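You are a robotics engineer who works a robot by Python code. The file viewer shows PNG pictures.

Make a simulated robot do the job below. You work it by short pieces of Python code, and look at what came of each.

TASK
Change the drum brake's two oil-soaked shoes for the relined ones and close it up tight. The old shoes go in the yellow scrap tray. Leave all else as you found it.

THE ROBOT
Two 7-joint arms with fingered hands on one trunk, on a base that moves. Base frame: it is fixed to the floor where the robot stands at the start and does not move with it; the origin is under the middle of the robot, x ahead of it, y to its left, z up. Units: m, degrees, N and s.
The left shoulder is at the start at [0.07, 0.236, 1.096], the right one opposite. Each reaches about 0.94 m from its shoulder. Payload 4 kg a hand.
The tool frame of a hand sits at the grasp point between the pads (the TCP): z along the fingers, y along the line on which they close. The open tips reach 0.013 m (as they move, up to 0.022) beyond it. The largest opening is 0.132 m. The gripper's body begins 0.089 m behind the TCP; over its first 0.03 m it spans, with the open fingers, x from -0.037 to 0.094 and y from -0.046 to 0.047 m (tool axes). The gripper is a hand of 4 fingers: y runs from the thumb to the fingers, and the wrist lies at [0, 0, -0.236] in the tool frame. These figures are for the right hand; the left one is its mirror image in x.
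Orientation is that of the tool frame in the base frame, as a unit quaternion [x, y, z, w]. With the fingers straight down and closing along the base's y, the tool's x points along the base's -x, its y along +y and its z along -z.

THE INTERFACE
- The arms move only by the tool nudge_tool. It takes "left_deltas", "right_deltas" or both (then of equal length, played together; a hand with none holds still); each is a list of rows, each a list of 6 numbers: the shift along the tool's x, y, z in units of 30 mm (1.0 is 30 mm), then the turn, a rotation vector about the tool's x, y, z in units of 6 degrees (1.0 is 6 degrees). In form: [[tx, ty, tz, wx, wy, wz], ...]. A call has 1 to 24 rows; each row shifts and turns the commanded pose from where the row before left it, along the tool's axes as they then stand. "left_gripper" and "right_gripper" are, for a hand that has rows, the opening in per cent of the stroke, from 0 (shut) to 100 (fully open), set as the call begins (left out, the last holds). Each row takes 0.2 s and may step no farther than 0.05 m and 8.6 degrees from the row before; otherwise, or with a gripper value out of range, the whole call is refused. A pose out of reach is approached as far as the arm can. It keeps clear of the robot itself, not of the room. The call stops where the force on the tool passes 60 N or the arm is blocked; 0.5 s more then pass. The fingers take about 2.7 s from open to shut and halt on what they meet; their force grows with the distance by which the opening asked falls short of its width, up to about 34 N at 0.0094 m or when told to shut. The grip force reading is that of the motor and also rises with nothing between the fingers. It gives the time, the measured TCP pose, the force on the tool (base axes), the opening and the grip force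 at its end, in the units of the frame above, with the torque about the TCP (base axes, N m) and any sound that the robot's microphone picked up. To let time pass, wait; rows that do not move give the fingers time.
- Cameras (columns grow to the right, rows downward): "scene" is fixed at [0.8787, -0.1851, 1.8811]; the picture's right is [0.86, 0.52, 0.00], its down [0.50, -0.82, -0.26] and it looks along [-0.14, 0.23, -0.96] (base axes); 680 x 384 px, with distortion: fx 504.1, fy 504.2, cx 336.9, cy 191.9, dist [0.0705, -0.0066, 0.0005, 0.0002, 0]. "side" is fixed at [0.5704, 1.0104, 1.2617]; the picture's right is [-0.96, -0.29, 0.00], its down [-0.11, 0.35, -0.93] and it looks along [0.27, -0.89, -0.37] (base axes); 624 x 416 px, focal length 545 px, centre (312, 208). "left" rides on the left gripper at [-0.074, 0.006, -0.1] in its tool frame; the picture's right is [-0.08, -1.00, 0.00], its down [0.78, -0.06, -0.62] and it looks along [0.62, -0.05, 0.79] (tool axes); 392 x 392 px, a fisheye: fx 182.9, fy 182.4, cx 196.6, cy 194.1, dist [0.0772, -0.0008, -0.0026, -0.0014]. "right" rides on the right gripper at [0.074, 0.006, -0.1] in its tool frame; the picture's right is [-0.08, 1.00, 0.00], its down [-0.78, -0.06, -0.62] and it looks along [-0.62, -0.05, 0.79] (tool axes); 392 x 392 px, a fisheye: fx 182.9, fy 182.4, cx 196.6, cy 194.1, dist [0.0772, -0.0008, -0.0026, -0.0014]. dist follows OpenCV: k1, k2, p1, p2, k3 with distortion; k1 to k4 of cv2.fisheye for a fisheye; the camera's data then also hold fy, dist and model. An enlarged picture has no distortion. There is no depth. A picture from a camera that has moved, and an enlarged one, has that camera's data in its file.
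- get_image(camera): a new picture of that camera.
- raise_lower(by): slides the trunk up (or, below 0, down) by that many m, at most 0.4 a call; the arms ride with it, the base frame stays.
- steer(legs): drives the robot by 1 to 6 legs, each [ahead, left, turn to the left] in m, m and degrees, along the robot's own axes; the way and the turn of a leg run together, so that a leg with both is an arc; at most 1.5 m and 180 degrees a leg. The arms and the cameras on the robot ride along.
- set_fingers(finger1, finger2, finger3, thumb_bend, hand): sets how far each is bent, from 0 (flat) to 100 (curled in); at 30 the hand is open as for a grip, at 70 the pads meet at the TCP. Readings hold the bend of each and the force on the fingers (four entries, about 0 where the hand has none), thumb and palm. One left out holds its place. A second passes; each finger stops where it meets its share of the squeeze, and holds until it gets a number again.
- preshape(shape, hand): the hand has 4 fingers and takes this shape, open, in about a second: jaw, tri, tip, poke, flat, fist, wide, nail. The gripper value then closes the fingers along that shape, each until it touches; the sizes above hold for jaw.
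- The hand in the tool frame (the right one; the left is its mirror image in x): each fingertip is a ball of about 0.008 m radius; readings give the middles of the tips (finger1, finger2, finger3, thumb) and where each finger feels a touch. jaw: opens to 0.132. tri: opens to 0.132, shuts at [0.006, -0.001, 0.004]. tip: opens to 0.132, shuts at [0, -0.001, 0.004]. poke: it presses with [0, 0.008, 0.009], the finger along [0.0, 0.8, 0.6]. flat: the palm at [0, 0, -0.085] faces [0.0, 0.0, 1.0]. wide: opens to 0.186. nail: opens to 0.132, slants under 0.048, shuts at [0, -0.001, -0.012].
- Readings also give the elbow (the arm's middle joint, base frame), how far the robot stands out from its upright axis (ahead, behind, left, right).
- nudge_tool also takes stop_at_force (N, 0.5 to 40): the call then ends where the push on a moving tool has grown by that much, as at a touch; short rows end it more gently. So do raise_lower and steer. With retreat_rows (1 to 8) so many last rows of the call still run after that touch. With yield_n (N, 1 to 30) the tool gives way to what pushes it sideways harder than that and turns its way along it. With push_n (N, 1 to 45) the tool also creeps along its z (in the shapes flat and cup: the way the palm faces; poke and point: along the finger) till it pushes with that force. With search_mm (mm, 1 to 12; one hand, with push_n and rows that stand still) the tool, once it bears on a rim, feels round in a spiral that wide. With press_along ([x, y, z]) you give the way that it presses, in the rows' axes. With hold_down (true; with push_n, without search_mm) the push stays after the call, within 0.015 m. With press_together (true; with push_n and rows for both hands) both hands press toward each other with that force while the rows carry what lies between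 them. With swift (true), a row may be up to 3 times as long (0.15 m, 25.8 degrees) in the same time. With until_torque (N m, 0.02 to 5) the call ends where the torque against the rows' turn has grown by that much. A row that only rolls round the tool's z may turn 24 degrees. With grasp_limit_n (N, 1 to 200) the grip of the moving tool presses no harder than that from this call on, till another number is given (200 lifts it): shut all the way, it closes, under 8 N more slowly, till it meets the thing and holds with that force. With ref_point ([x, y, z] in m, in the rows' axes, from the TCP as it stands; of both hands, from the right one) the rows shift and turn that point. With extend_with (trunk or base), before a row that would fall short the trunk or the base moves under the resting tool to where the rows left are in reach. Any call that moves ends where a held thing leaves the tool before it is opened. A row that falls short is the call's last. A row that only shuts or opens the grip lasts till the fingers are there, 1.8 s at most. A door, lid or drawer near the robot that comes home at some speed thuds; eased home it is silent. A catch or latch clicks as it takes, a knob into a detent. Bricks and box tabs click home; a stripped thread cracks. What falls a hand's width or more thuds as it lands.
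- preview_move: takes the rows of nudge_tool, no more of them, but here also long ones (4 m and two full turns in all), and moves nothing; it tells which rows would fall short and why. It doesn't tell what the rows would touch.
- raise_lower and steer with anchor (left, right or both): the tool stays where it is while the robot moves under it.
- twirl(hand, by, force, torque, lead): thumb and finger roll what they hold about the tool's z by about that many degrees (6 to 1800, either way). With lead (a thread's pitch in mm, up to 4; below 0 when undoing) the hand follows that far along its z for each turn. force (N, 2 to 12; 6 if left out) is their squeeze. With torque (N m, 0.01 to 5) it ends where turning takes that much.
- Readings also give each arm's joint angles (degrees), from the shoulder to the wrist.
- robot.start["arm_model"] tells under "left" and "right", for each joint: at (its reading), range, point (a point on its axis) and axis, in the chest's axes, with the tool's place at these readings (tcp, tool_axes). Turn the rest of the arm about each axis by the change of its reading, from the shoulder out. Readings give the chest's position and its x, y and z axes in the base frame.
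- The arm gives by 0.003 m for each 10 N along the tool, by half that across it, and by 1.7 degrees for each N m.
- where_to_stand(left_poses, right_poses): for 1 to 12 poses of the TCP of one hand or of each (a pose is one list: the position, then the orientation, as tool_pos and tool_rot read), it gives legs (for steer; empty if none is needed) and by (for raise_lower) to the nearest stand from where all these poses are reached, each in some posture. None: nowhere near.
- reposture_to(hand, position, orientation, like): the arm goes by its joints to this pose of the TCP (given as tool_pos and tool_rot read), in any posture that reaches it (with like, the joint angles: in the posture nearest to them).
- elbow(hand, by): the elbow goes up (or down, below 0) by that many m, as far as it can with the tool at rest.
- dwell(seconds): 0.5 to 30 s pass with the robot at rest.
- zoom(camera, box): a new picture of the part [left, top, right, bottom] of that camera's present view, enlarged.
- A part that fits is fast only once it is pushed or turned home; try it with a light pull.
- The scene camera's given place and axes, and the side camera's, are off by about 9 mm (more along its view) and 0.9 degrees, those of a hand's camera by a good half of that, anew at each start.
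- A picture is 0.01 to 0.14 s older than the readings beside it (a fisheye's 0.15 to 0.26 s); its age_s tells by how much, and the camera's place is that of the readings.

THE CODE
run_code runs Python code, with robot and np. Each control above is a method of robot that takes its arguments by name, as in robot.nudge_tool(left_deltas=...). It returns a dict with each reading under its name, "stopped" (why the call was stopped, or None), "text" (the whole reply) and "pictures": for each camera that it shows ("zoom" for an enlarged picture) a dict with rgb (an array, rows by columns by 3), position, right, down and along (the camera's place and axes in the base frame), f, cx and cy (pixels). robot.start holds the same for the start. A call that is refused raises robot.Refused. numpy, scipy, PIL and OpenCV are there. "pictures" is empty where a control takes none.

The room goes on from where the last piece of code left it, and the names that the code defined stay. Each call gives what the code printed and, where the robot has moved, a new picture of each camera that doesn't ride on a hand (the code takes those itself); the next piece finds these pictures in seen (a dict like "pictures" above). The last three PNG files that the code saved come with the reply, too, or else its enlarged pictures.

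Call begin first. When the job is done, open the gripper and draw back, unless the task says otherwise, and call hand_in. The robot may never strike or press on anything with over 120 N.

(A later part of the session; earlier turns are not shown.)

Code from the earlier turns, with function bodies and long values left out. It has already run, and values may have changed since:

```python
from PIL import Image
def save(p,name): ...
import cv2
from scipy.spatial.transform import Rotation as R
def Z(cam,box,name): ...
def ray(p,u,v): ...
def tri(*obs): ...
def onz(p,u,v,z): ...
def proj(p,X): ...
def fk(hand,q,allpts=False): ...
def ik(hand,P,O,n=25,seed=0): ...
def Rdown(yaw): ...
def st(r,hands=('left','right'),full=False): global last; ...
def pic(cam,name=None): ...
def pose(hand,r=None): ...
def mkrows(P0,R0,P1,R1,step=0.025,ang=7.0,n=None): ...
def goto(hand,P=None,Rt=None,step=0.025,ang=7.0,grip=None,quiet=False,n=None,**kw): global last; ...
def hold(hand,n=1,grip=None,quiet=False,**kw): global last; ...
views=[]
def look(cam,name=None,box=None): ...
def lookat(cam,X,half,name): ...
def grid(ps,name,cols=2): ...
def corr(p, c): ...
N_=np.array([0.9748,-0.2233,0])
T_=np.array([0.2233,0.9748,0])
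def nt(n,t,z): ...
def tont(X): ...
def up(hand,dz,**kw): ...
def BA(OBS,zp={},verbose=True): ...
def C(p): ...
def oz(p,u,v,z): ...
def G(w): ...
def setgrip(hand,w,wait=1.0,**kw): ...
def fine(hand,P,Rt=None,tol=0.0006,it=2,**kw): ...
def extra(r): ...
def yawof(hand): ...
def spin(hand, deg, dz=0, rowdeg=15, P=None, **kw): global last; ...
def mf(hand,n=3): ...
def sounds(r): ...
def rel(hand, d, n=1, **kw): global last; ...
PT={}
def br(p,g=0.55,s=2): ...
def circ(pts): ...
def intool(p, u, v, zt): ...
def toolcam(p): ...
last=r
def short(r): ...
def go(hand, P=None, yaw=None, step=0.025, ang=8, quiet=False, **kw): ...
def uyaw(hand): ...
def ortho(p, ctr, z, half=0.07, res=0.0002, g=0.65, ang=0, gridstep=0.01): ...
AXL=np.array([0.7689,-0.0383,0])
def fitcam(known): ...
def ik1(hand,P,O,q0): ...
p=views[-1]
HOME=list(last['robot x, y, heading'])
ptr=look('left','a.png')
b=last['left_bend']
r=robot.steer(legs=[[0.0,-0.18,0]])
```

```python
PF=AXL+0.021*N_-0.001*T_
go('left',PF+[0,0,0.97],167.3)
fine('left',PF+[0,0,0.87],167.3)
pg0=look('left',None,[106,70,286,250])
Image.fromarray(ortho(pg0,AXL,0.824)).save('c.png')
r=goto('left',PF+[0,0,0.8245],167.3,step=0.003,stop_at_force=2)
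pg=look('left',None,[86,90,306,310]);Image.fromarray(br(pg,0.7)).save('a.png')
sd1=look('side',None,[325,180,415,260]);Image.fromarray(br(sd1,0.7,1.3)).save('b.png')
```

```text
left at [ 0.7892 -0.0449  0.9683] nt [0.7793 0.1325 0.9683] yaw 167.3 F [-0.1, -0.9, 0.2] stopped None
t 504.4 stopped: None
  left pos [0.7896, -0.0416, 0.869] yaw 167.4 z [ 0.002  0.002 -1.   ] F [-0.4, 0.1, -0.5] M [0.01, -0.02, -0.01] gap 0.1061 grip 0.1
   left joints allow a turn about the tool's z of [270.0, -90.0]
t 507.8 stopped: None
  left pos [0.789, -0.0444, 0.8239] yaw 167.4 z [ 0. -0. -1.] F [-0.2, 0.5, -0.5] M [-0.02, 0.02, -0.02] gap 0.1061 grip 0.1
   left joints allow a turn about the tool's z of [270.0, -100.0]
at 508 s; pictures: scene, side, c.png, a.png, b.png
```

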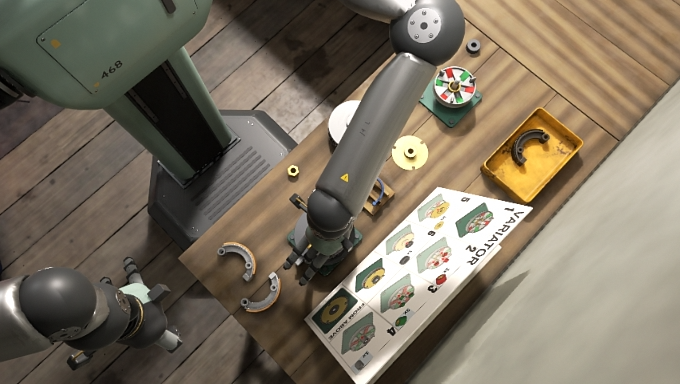

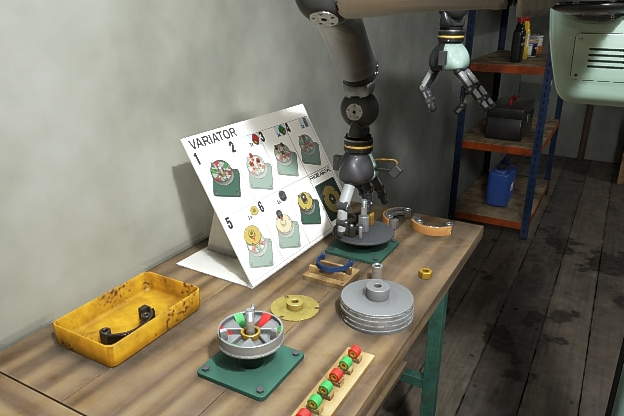

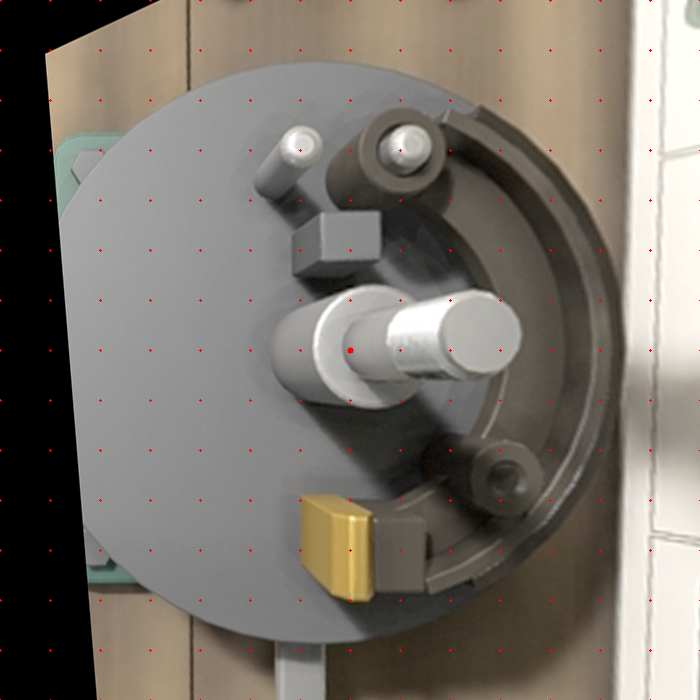

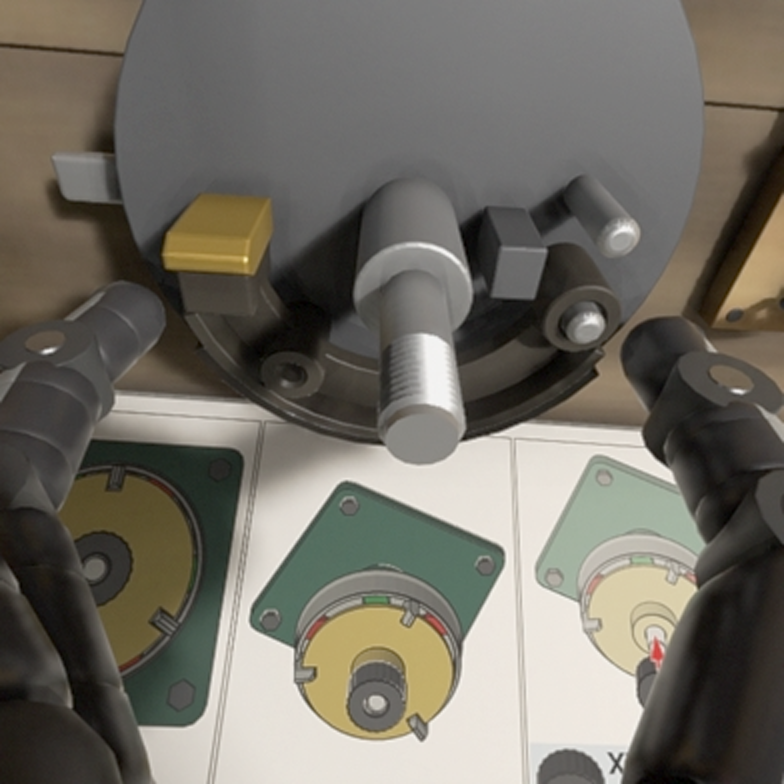

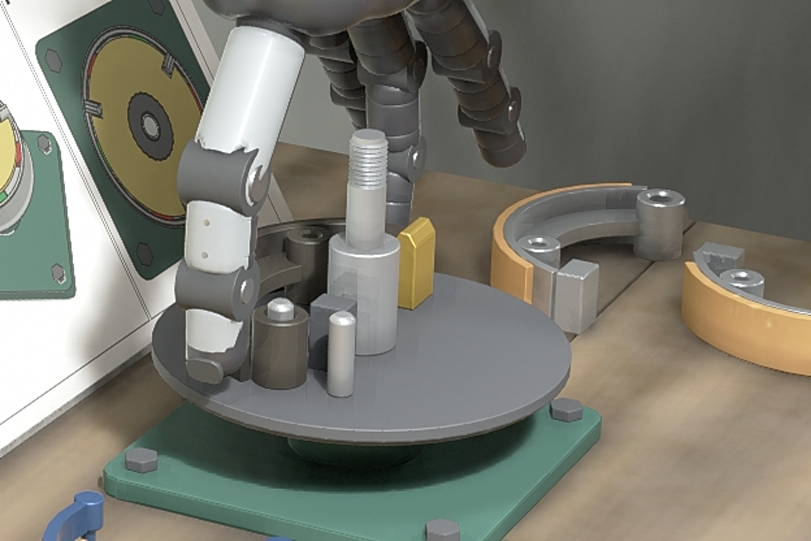

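```python
setgrip('left',0.0,grasp_limit_n=15)
print(last.get('left_touch'),mf('left'),pose('left')[0])
OLDF=pose('left')
pgF=look('left',None,[86,90,306,310]);Image.fromarray(br(pgF,0.7)).save('a.png')
ims=[]
for i in range(4):
    r=rel('left',[0,0,0.008],7,stop_at_force=5)
    print(pose('left')[0],r['stopped'],mf('left'),last.get('left_touch'),sounds(r))
    ims.append(br(look('side',None,[325,180,405,245]),0.7,1))
    if r['stopped']: break
grid(ims,'b.png')
```

```text
gap 0.0945 grip 15.2 ff [0.0, 14.3, 0.0, 0.0, 13.5, 0.0] tips [[-0.0225, 0.0779, 0.0037], [0.0002, 0.0498, 0.005], [0.0232, 0.0766, 0.0036], [0.0002, -0.0549, 0.0043]] F [1.1, -1.7, -0.3] M [-0.04, 0.03, 0.05]
[None, [-0.0022, 0.0462, 0.0053], None, [-0.0014, -0.0489, 0.0032]] [ 1.65 -1.61  0.25] [ 0.788  -0.0452  0.824 ]
[ 0.7891 -0.0454  0.8292] None [ 0.45 -0.22 -0.97] [None, [-0.002, 0.0465, 0.0047], None, [-0.0012, -0.0491, 0.0041]] []
[ 0.7891 -0.0448  0.8393] None [ 2.14 -1.77 -2.1 ] [None, [-0.0017, 0.0455, 0.0044], None, [-0.0008, -0.0488, 0.0037]] []
[ 0.7894 -0.0456  0.8461] None [ 0.67 -0.07 -0.46] [None, [-0.0023, 0.0454, 0.005], None, [-0.0016, -0.0482, 0.0048]] []
[ 0.7885 -0.0452  0.8553] None [-0.17  0.22 -0.69] [None, [-0.002, 0.0462, 0.0052], None, [-0.0011, -0.0487, 0.0038]] []
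at 521 s; pictures: scene, side, a.png, b.png
```

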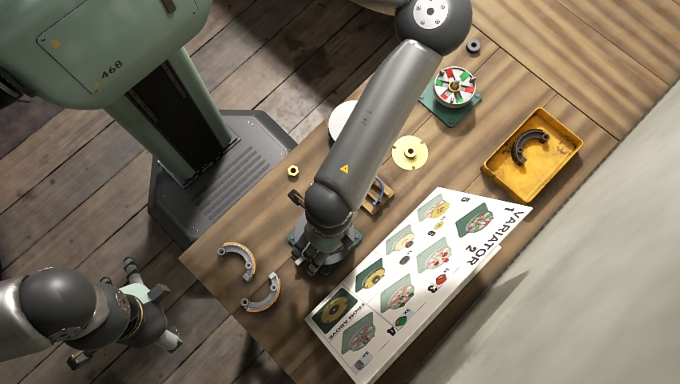

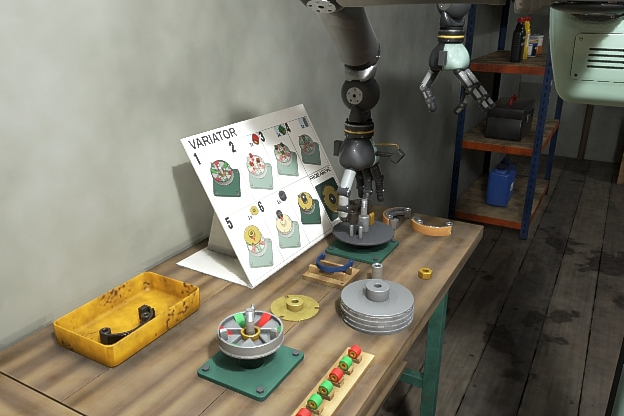

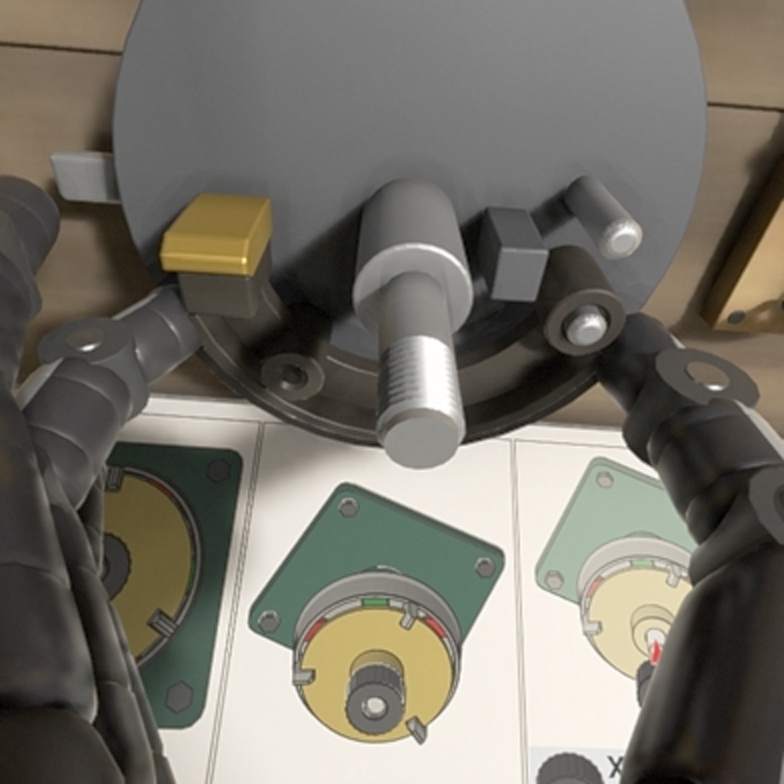

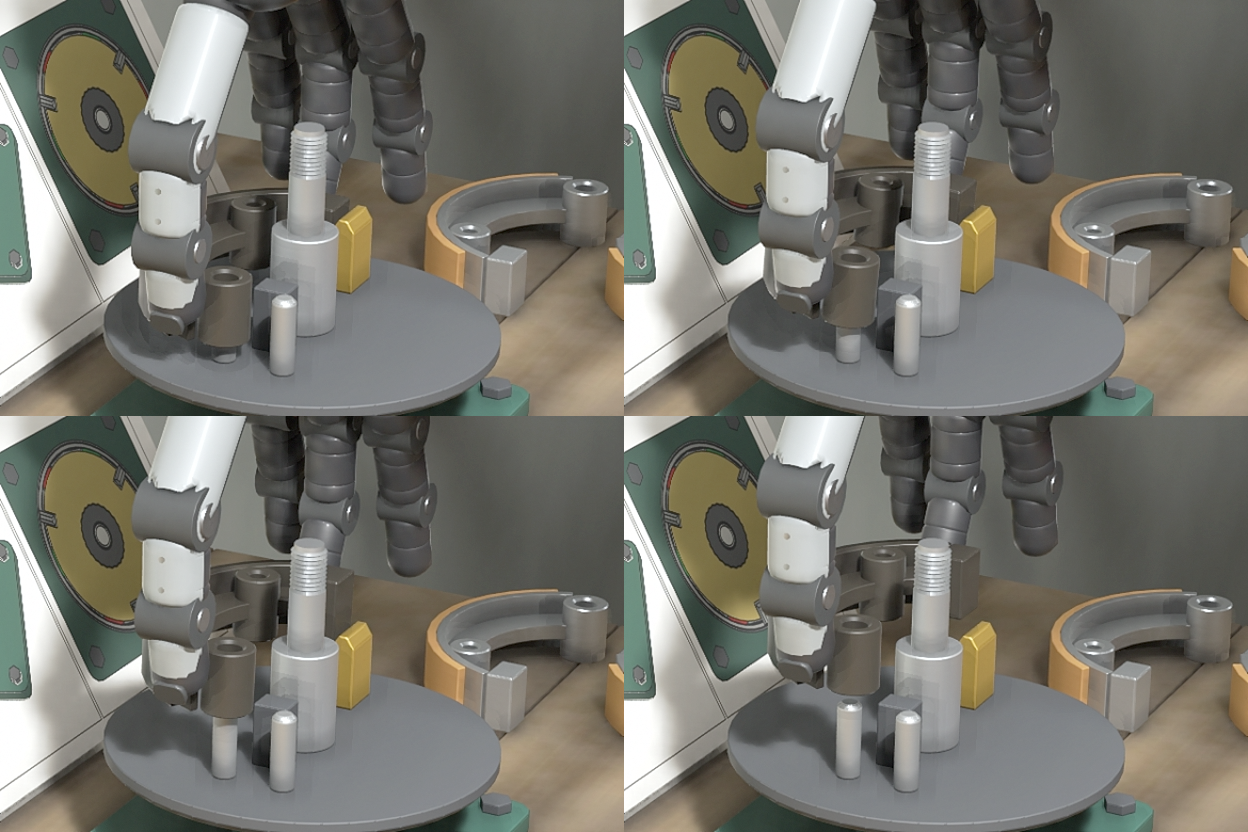

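```python
r=rel('left',[0,0,0.09],10,stop_at_force=3);print(pose('left')[0],r['stopped'],mf('left'))
go('left',nt(0.76,0.40,0.97),167.3,step=0.02)
r=robot.steer(legs=[[0.01,0.19,0]]);st(r);print(r['robot x, y, heading'],sounds(r))
go('left',nt(0.80,0.60,0.95),167.2,step=0.02,quiet=True)
go('left',nt(0.982,0.605,0.88),167.2,step=0.015)
ptr=look('left',None,[60,30,330,300])
grid([ortho(ptr,nt(0.96,0.60,0),0.803,0.125,0.0004,g=.8),ortho(ptr,nt(0.96,0.60,0),0.786,0.125,0.0004,g=.8)],'a.png')
print(last['left_fingertips'])
look('side','b.png',[30,200,250,380]);
```

```text
[ 0.7882 -0.0448  0.9444] None [ 0.17  0.16 -0.81]
left at [0.8323 0.2207 0.9694] nt [0.762  0.401  0.9694] yaw 167.4 F [0.0, 0.4, 0.1] stopped None
t 531.6 stopped: None
  left pos [0.8879, 0.4011, 0.9677] yaw 166.8 z [-0.009 -0.007 -1.   ] F [-0.6, -0.4, -1.2] M [0.0, 0.0, -0.01] gap 0.0946 grip 14.9
  right pos [0.6928, -0.1426, 1.0215] yaw 76.0 z [-0.004 -0.001 -1.   ] F [-0.1, 0.3, 0.4] M [-0.02, 0.01, 0.02] gap 0.0398 grip 0.1
   left_touch [None, [-0.0008, 0.0461, 0.0051], None, [-0.0016, -0.0488, 0.0045]]
[0.3712, 0.2148, -13.8] []
left at [1.0928 0.3688 0.8805] nt [0.9829 0.6035 0.8805] yaw 167.4 F [0.0, 0.9, -1.2] stopped None
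[[-0.0225, 0.0779, 0.0037], [0.0004, 0.0502, 0.0049], [0.0232, 0.0766, 0.0036], [0.0002, -0.0549, 0.0043]]
at 536 s; pictures: scene, side, a.png, b.png
```

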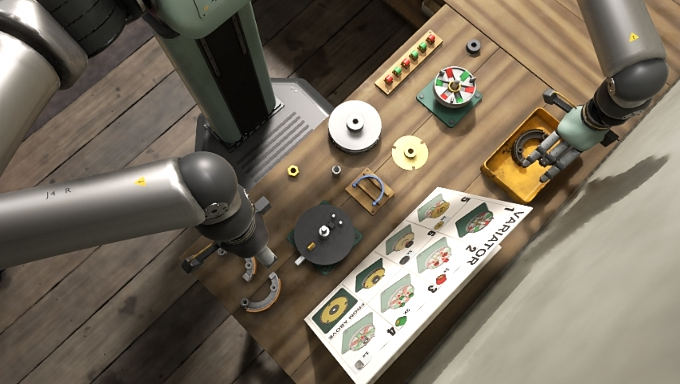

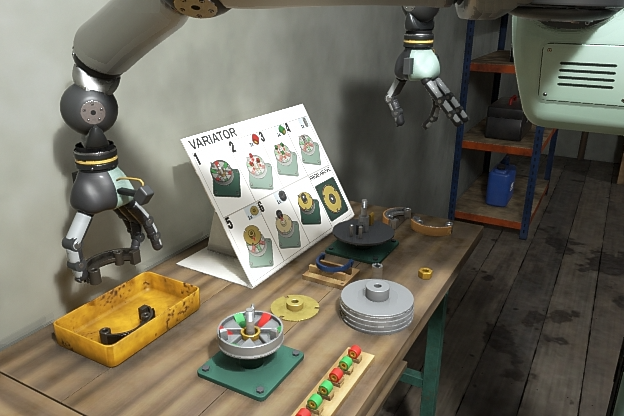

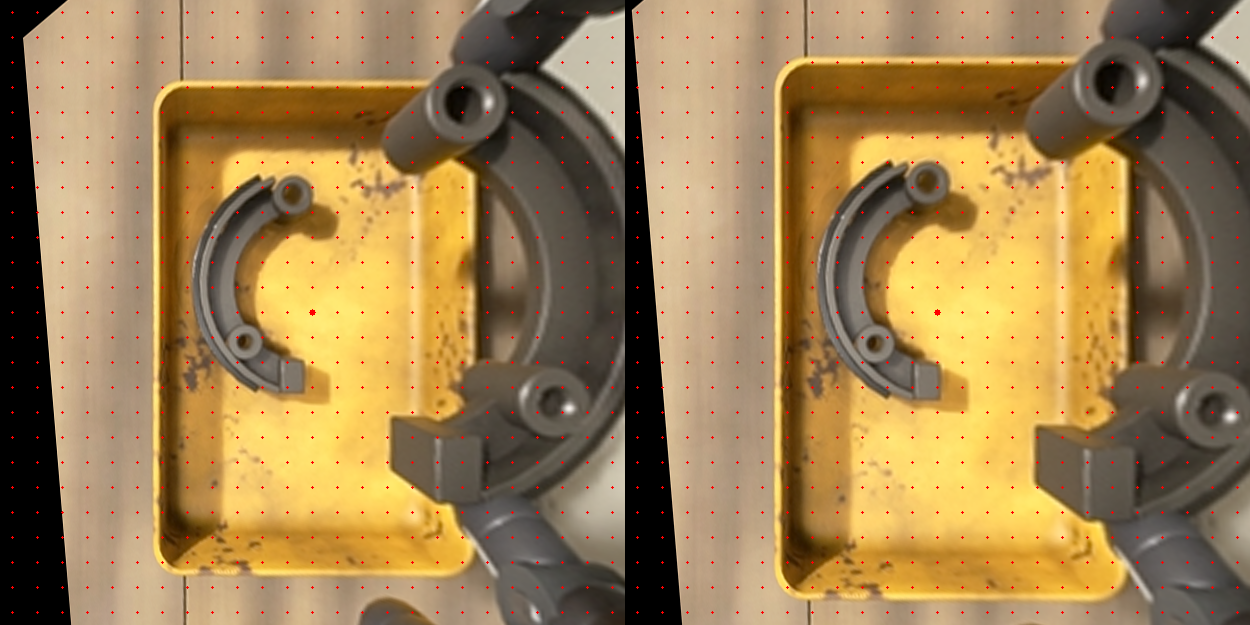

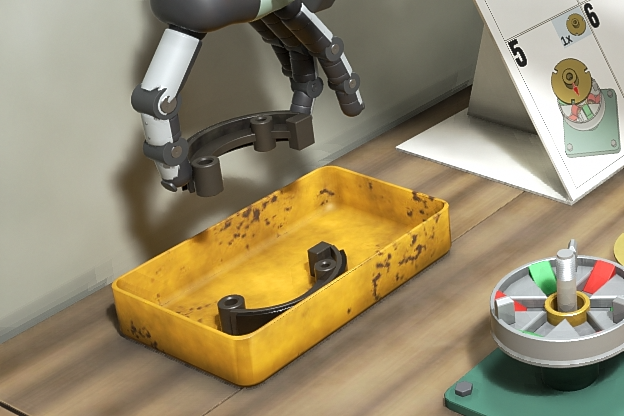

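```python
go('left',nt(0.984,0.596,0.83),167.2,step=0.012)
r=go('left',nt(0.984,0.596,0.795),167.2,step=0.003,stop_at_force=1.8)
if not r['stopped']:
    r=go('left',nt(0.984,0.596,0.775),167.2,step=0.001,stop_at_force=1.8)
print(last['left_finger forces'],mf('left'))
if pose('left')[0][2]<0.79:
    b=last['left_bend'];print(b)
    r=robot.set_fingers(finger2=b[1]-5,thumb_bend=b[3]-4,hand='left');st(r,('left',),True)
    r=rel('left',[0,0,0.05],10,stop_at_force=2.5);print(r['stopped'],sounds(r))
    go('left',nt(0.96,0.60,0.95),167.2)
    go('left',nt(0.76,0.56,0.98),167.2)
look('side','b.png',[30,230,230,380]);look('scene','c.png',[460,90,600,215]);
```

```text
left at [1.0932 0.3618 0.8302] nt [0.9849 0.5968 0.8302] yaw 167.3 F [-0.5, -0.1, -0.6] stopped None
left at [1.0919 0.3605 0.7961] nt [0.9839 0.5952 0.7961] yaw 167.3 F [0.1, -0.4, 0.0] stopped None
left at [1.092  0.3616 0.7862] nt [0.9837 0.5963 0.7862] yaw 167.1 F [0.3, -0.7, -1.4] stopped stopped in row 12 (left hand): the force on the tool changed by as much as was asked; the commanded pose now lies on the row's line, as far along as the tool got
[0.0, 14.8, 0.0, 0.1, 14.7, 0.0] [-0.11 -0.11 -0.53]
[26.0, 45.0, 27.0, 39.0]
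t 545.1 stopped: None
  left pos [1.0903, 0.3596, 0.7854] yaw 167.1 z [ 0.004 -0.002 -1.   ] F [0.0, -0.4, 0.6] M [0.0, 0.0, 0.02] gap 0.1283 grip 0.0
     q [81.2, 20.8, -124.5, 41.5, -56.6, 20.9, 30.8] ff [0.1, 0.1, 0.0, 0.0, 0.0, 0.0] tips [[-0.0225, 0.0779, 0.0037], [0.0, 0.0572, 0.0048], [0.0232, 0.0766, 0.0036], [-0.0002, -0.0639, 0.0044]] bend [26.0, 40.0, 27.0, 35.0]
   left_mean force [-0.02, 0.18, -0.21]
   right_mean force [0.04, 0.4, -0.02]
None []
left at [1.0735 0.3714 0.9484] nt [0.9635 0.6018 0.9484] yaw 167.1 F [0.4, 0.9, 0.0] stopped None
left at [0.8639 0.3743 0.9818] nt [0.7585 0.5578 0.9818] yaw 167.3 F [-0.5, 0.1, 0.2] stopped None
at 552 s; pictures: scene, side, b.png, c.png
```

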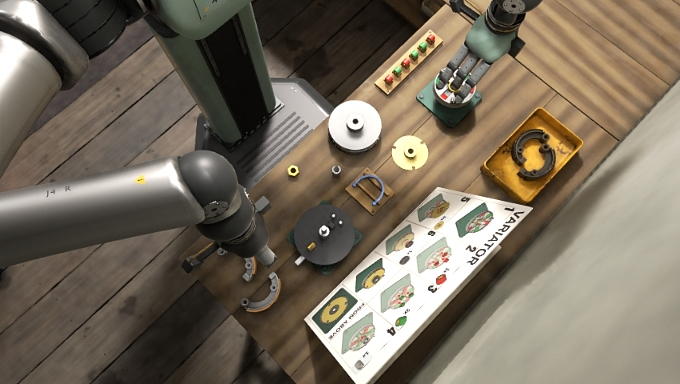

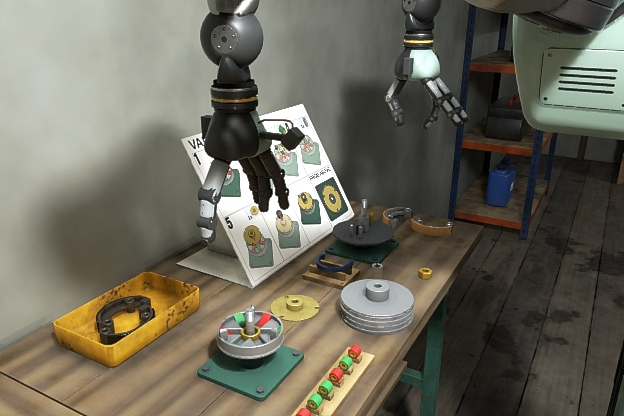

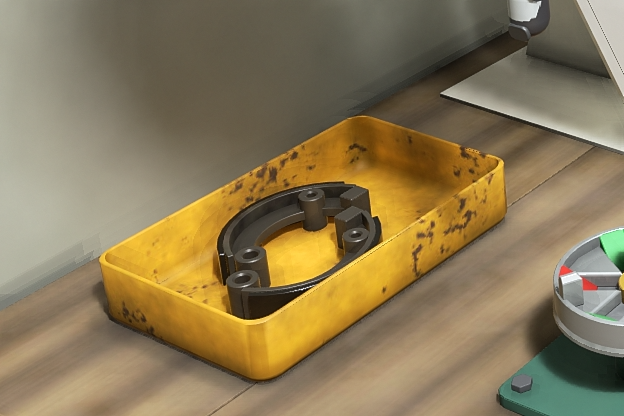

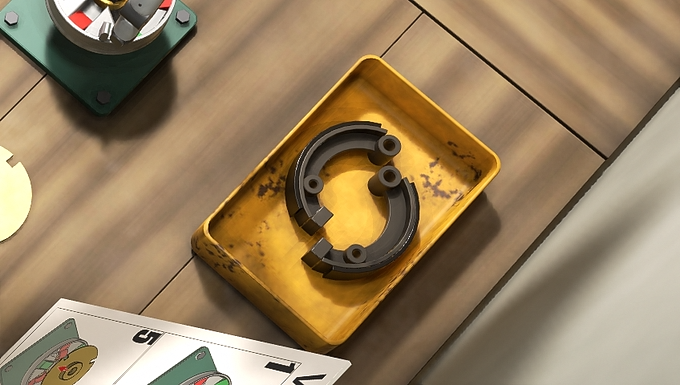

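```python
x,y,h=last['robot x, y, heading'];d=R.from_euler('z',-h,degrees=True).apply([HOME[0]-x,HOME[1]-y-0.02,0])
r=robot.steer(legs=[[float(d[0]),float(d[1]),0.8]]);st(r);print(r['robot x, y, heading'],sounds(r))
go('left',nt(0.62,0.46,1.04),77)
st(robot.preshape(shape='tip',hand='left'),('left',))
setgrip('right',0.110)
c1=(PT['S1piv']+PT['S1heel'])/2
go('right',[c1[0],c1[1],0.98],77)
go('right',np.array([c1[0],c1[1],0.86])+0.03*T_,77)
hold('right',2,quiet=True)
ps1=lookat('right',c1+0.02*T_,65,None)
Image.fromarray(ortho(ps1,c1,0.7805,g=.8)).save('a.png');print(tont(c1))
```

```text
t 553.9 stopped: None
  left pos [0.7341, 0.1929, 0.982] yaw 167.9 z [ 0.002  0.002 -1.   ] F [0.7, 0.4, -0.1] M [0.02, 0.01, 0.02] gap 0.132 grip 0.0
  right pos [0.5711, -0.3304, 1.0217] yaw 76.8 z [-0.004 -0.001 -1.   ] F [-0.3, -0.1, 0.3] M [-0.01, 0.0, 0.0] gap 0.0398 grip 0.1
[0.2438, 0.0259, -13.0] []
left at [0.7077 0.3103 1.0402] nt [0.6206 0.4605 1.0402] yaw 76.9 F [0.1, -0.1, 0.5] stopped None
t 558.3 stopped: None
  left pos [0.7078, 0.3102, 1.0403] yaw 76.9 z [-0.002 -0.001 -1.   ] F [0.3, 0.6, 0.3] M [0.03, 0.02, -0.02] gap 0.132 grip 0.1
gap 0.1093 grip 0.1 ff [0.0, 0.1, 0.1, 0.0, 0.0, 0.0] tips [[0.0232, 0.1024, -0.012], [-0.0003, 0.0624, 0.0063], [-0.0233, 0.1021, -0.0124], [-0.0001, -0.0639, 0.0046]] F [0.4, 0.0, -0.4] M [-0.02, 0.0, 0.0]
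right at [ 0.6355 -0.1991  0.9812] nt [ 0.6639 -0.0522  0.9812] yaw 76.8 F [0.3, 0.0, -0.5] stopped None
right at [ 0.6428 -0.1658  0.8598] nt [ 0.6636 -0.0181  0.8598] yaw 77.3 F [0.1, 0.2, -0.5] stopped None
[ 0.6636 -0.049   0.7807]
at 565 s; pictures: scene, side, a.png
```

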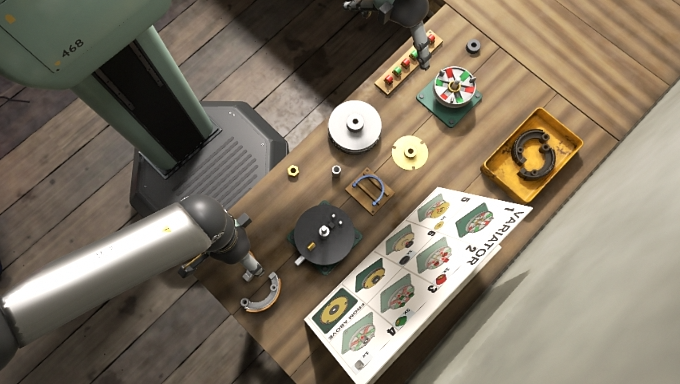

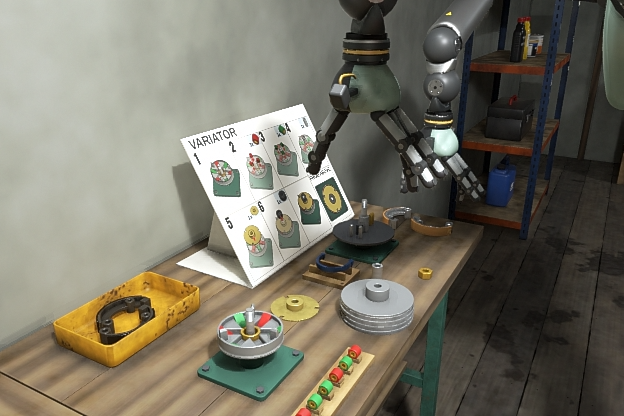

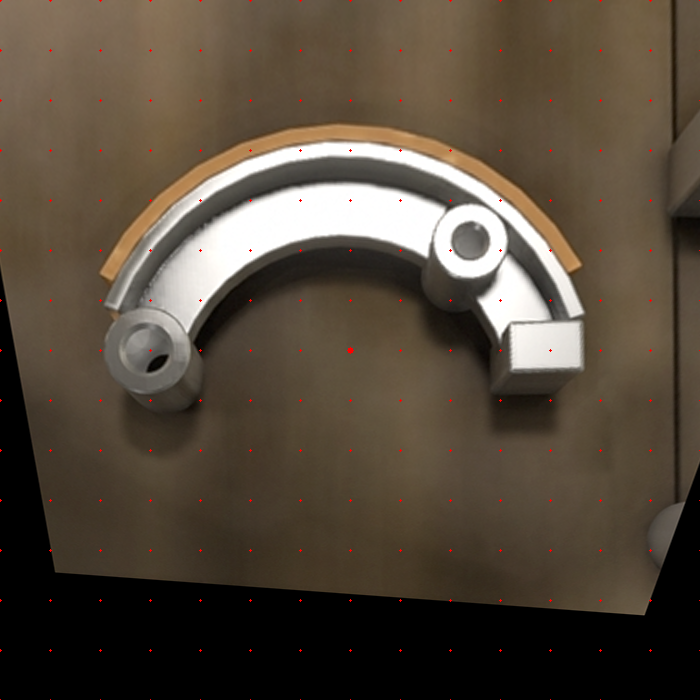

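```python
G1=nt(0.661,-0.037,0)
fine('right',G1+[0,0,0.81],77.1)
r=goto('right',G1+[0,0,0.7805],77.1,step=0.002,stop_at_force=2)
pg=look('right',None,[86,90,306,310]);Image.fromarray(br(pg,0.8)).save('a.png')
def orthot(p,zt,half=0.07,res=0.0002,g=0.7,ctr=(0,0)):
    # view in the tool frame at depth zt: as the hand camera sees it (camera side up)
    q=toolcam(p);m=int(2*half/res);a=(np.arange(m)-m/2+.5)*res;s=1 if p['cam']=='right' else -1
    X=np.array([ctr[0],ctr[1],zt])+a[None,:,None]*np.array([0,s,0])-a[:,None,None]*np.array([s,0,0])-q['position']
    w=X@q['along'];u=q['cx']+q['f']*(X@q['right'])/w;v=q['cy']+q['f']*(X@q['down'])/w
    im=cv2.remap((255*(p['rgb']/255.)**g).astype(np.uint8),u.astype(np.float32),v.astype(np.float32),cv2.INTER_CUBIC)
    for k in np.arange(-int(half/.01),int(half/.01)+1):
        for j in np.arange(-int(half/.01),int(half/.01)+1):
            cv2.circle(im,(int(m/2+k*.01/res),int(m/2+j*.01/res)),3 if k==0 and j==0 else 1,(255,0,0),-1)
    return im
grid([orthot(pg,0.0),orthot(pg,0.005)],'b.png')
```

```text
t 567.2 stopped: None
  right pos [0.638, -0.1837, 0.8093] yaw 77.3 z [-0.003  0.    -1.   ] F [-0.3, -0.1, -0.5] M [-0.01, 0.0, -0.01] gap 0.1093 grip 0.0
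   right joints allow a turn about the tool's z of [190.0, -170.0]
t 570.6 stopped: None
  right pos [0.636, -0.184, 0.7805] yaw 76.8 z [ 0.002 -0.009 -1.   ] F [0.1, -0.8, -0.2] M [-0.02, 0.01, 0.01] gap 0.1093 grip 0.0
   right joints allow a turn about the tool's z of [190.0, -170.0]
at 571 s; pictures: scene, side, a.png, b.png
```

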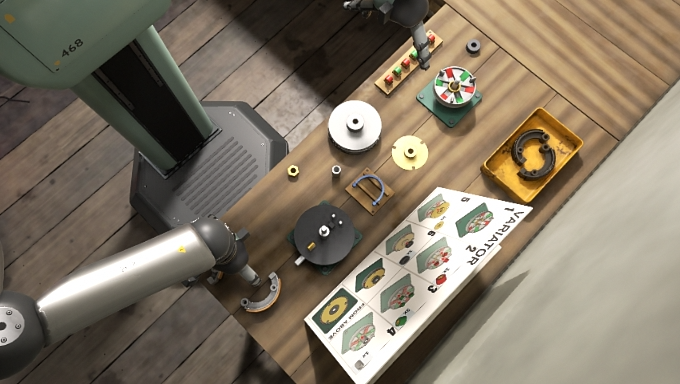

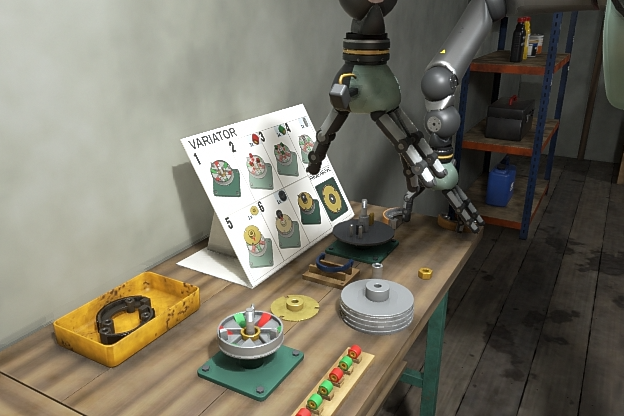

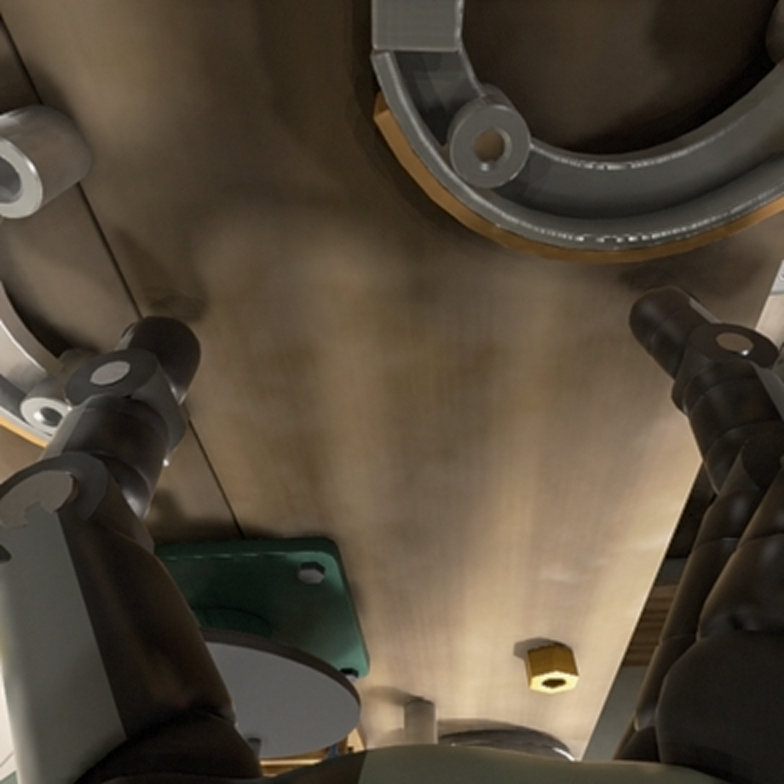

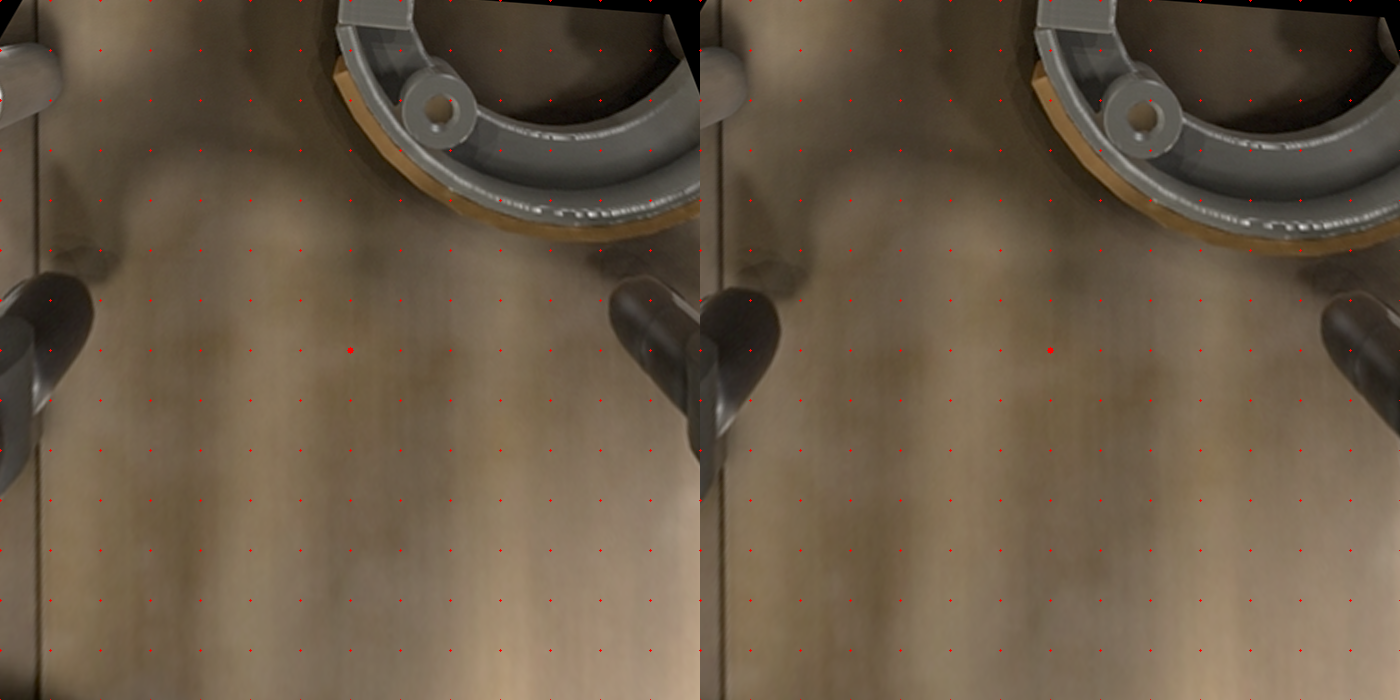

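```python
print(sounds(last),last['right_finger forces'])
r=rel('right',[0,0,0.05],10,stop_at_force=2);print(r['stopped'])
go('right',nt(0.63,-0.07,0.88),77.1)
hold('right',2,quiet=True)
ps1=lookat('right',nt(0.64,-0.07,0.78),90,None)
Image.fromarray(ortho(ps1,nt(0.64,-0.07,0),0.7805,0.12,0.0003,g=.8)).save('a.png')
look('side','b.png',[370,180,500,270]);look('right','c.png');
```

```text
[] [0.0, 0.0, 0.1, 0.0, 0.1, 0.1]
None
right at [ 0.5986 -0.2086  0.8785] nt [ 0.6301 -0.0697  0.8785] yaw 77.2 F [-0.1, 0.5, -0.3] stopped None
at 575 s; pictures: scene, side, a.png, b.png, c.png
```

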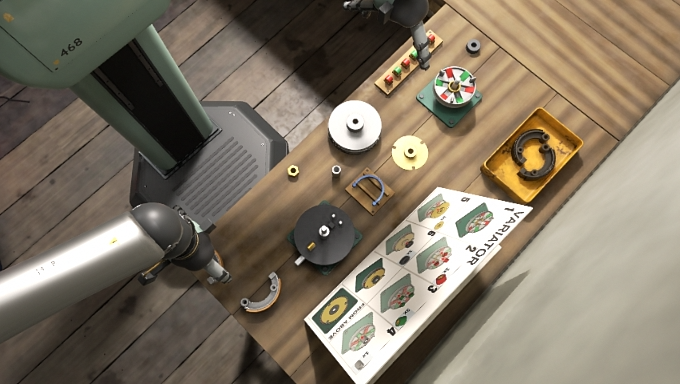

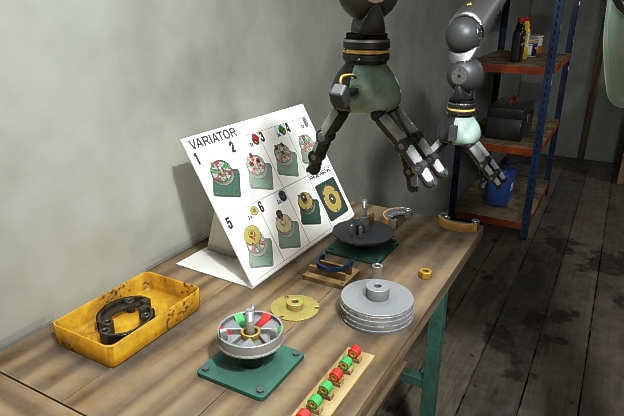

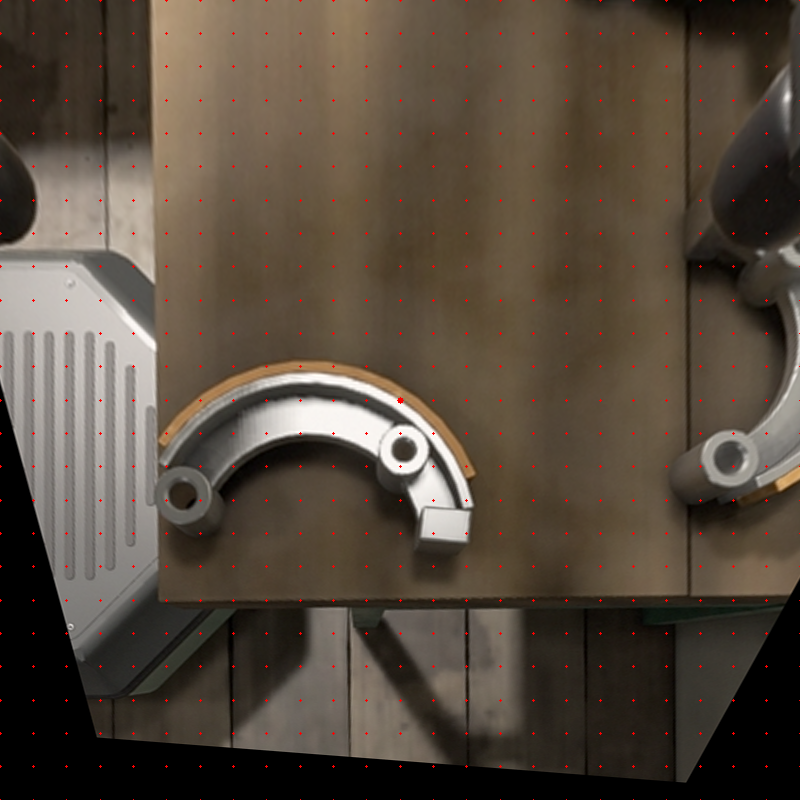

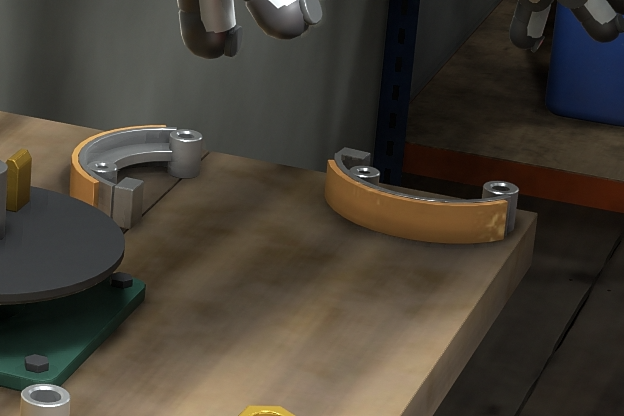

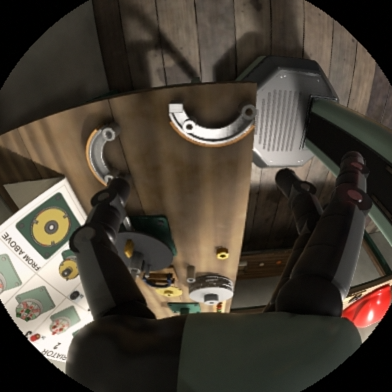

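```python
G1=nt(0.614,-0.0912,0)
fine('right',G1+[0,0,0.85],69.9)
hold('right',2,quiet=True)
pA=look('right',None,[86,40,306,260]);zA=pose('right')[0][2]
r=goto('right',G1+[0,0,0.805],69.9,step=0.005,stop_at_force=2)
hold('right',2,quiet=True)
pB=look('right',None,[86,60,306,280]);zB=pose('right')[0][2]
grid([orthot(pA,zA-0.7805),orthot(pB,zB-0.7805)],'a.png')
```

```text
t 575.8 stopped: None
  right pos [0.5788, -0.2275, 0.8495] yaw 69.9 z [ 0.004  0.005 -1.   ] F [1.4, -0.8, 0.2] M [-0.02, 0.02, 0.0] gap 0.1093 grip 0.0
   right joints allow a turn about the tool's z of [170.0, -170.0]
t 578.6 stopped: None
  right pos [0.5781, -0.2256, 0.8042] yaw 69.9 z [ 0.002  0.001 -1.   ] F [0.4, -0.3, 0.5] M [0.04, 0.02, -0.01] gap 0.1093 grip 0.1
   right joints allow a turn about the tool's z of [180.0, -170.0]
at 579 s; pictures: scene, side, a.png
```

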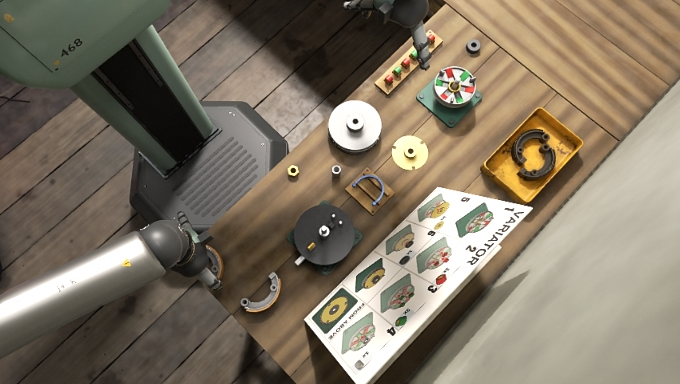

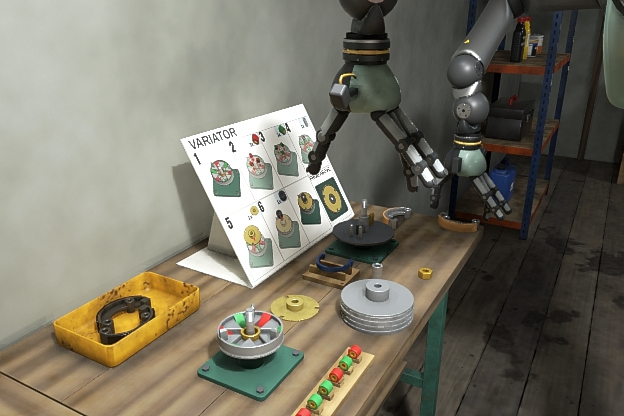

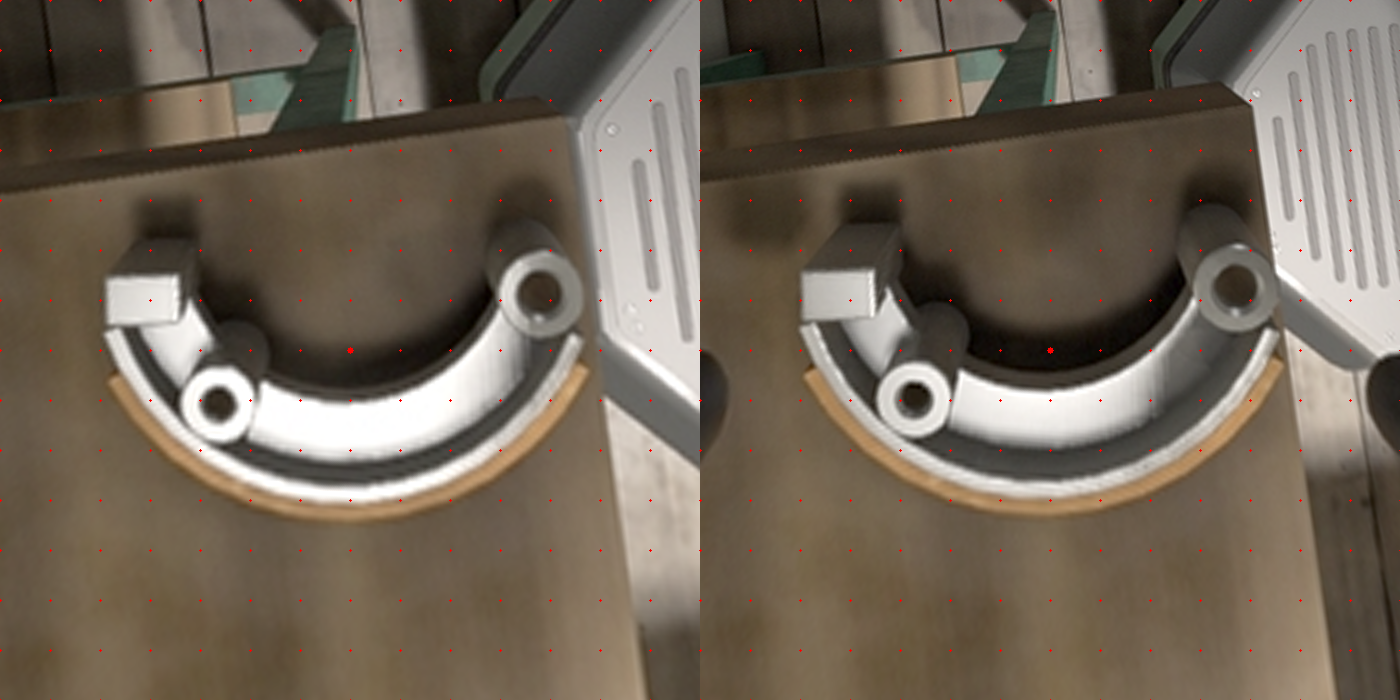

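```python
r=rel('right',[0,0,-0.024],12,stop_at_force=2);print(pose('right')[0],r['stopped'])
hold('right',2,quiet=True)
pA=look('right',None,[86,90,306,310])
Image.fromarray(orthot(pA,0.0)).save('a.png')
```

```text
[ 0.578  -0.2247  0.7813] None
at 582 s; pictures: scene, side, a.png
```

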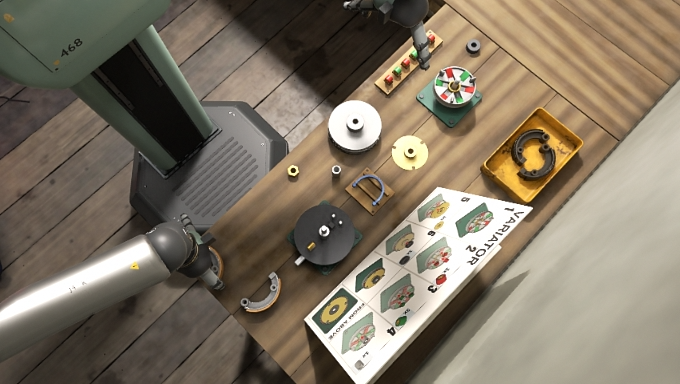

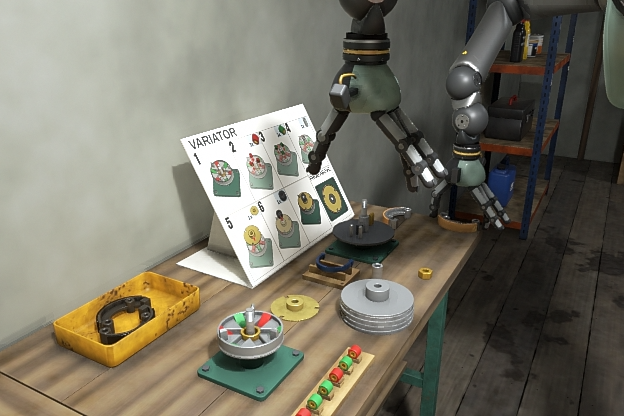

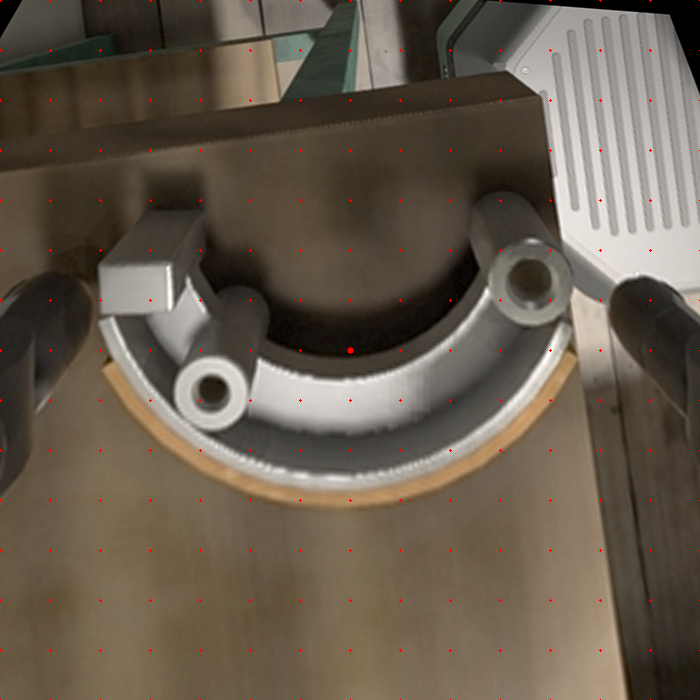

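```python
r=robot.nudge_tool(right_deltas=[[0,-0.0015/0.03,0,0,0,0]]);last=r
setgrip('right',0.0,grasp_limit_n=22)
print(last.get('right_touch'),mf('right'),pose('right')[0])
pA=look('right',None,[86,90,306,310]);ZG1=pose('right')[0][2]
r=rel('right',[0,0,0.03],10);print(pose('right')[0],mf('right'),last.get('right_touch'))
pB=look('right',None,[86,90,306,310])
grid([orthot(pA,0.0),orthot(pB,0.0)],'a.png')
look('side','b.png',[420,170,520,245]);
```

```text
gap 0.0931 grip 21.4 ff [0.0, 23.3, 0.1, 0.0, 21.5, 0.1] tips [[0.0231, 0.0792, 0.0028], [-0.0002, 0.0502, 0.005], [-0.0233, 0.0771, 0.0027], [-0.0003, -0.0545, 0.0038]] F [-0.1, -0.4, -0.1] M [0.0, 0.02, 0.01]
[None, [0.0, 0.0462, 0.0053], None, [0.0008, -0.049, 0.0042]] [ 0.03  0.27 -0.24] [ 0.5796 -0.2244  0.7797]
[ 0.5791 -0.2242  0.8109] [-0.13  0.47 -0.76] [None, [0.0, 0.0464, 0.0051], None, [0.0011, -0.0492, 0.0039]]
at 590 s; pictures: scene, side, a.png, b.png
```

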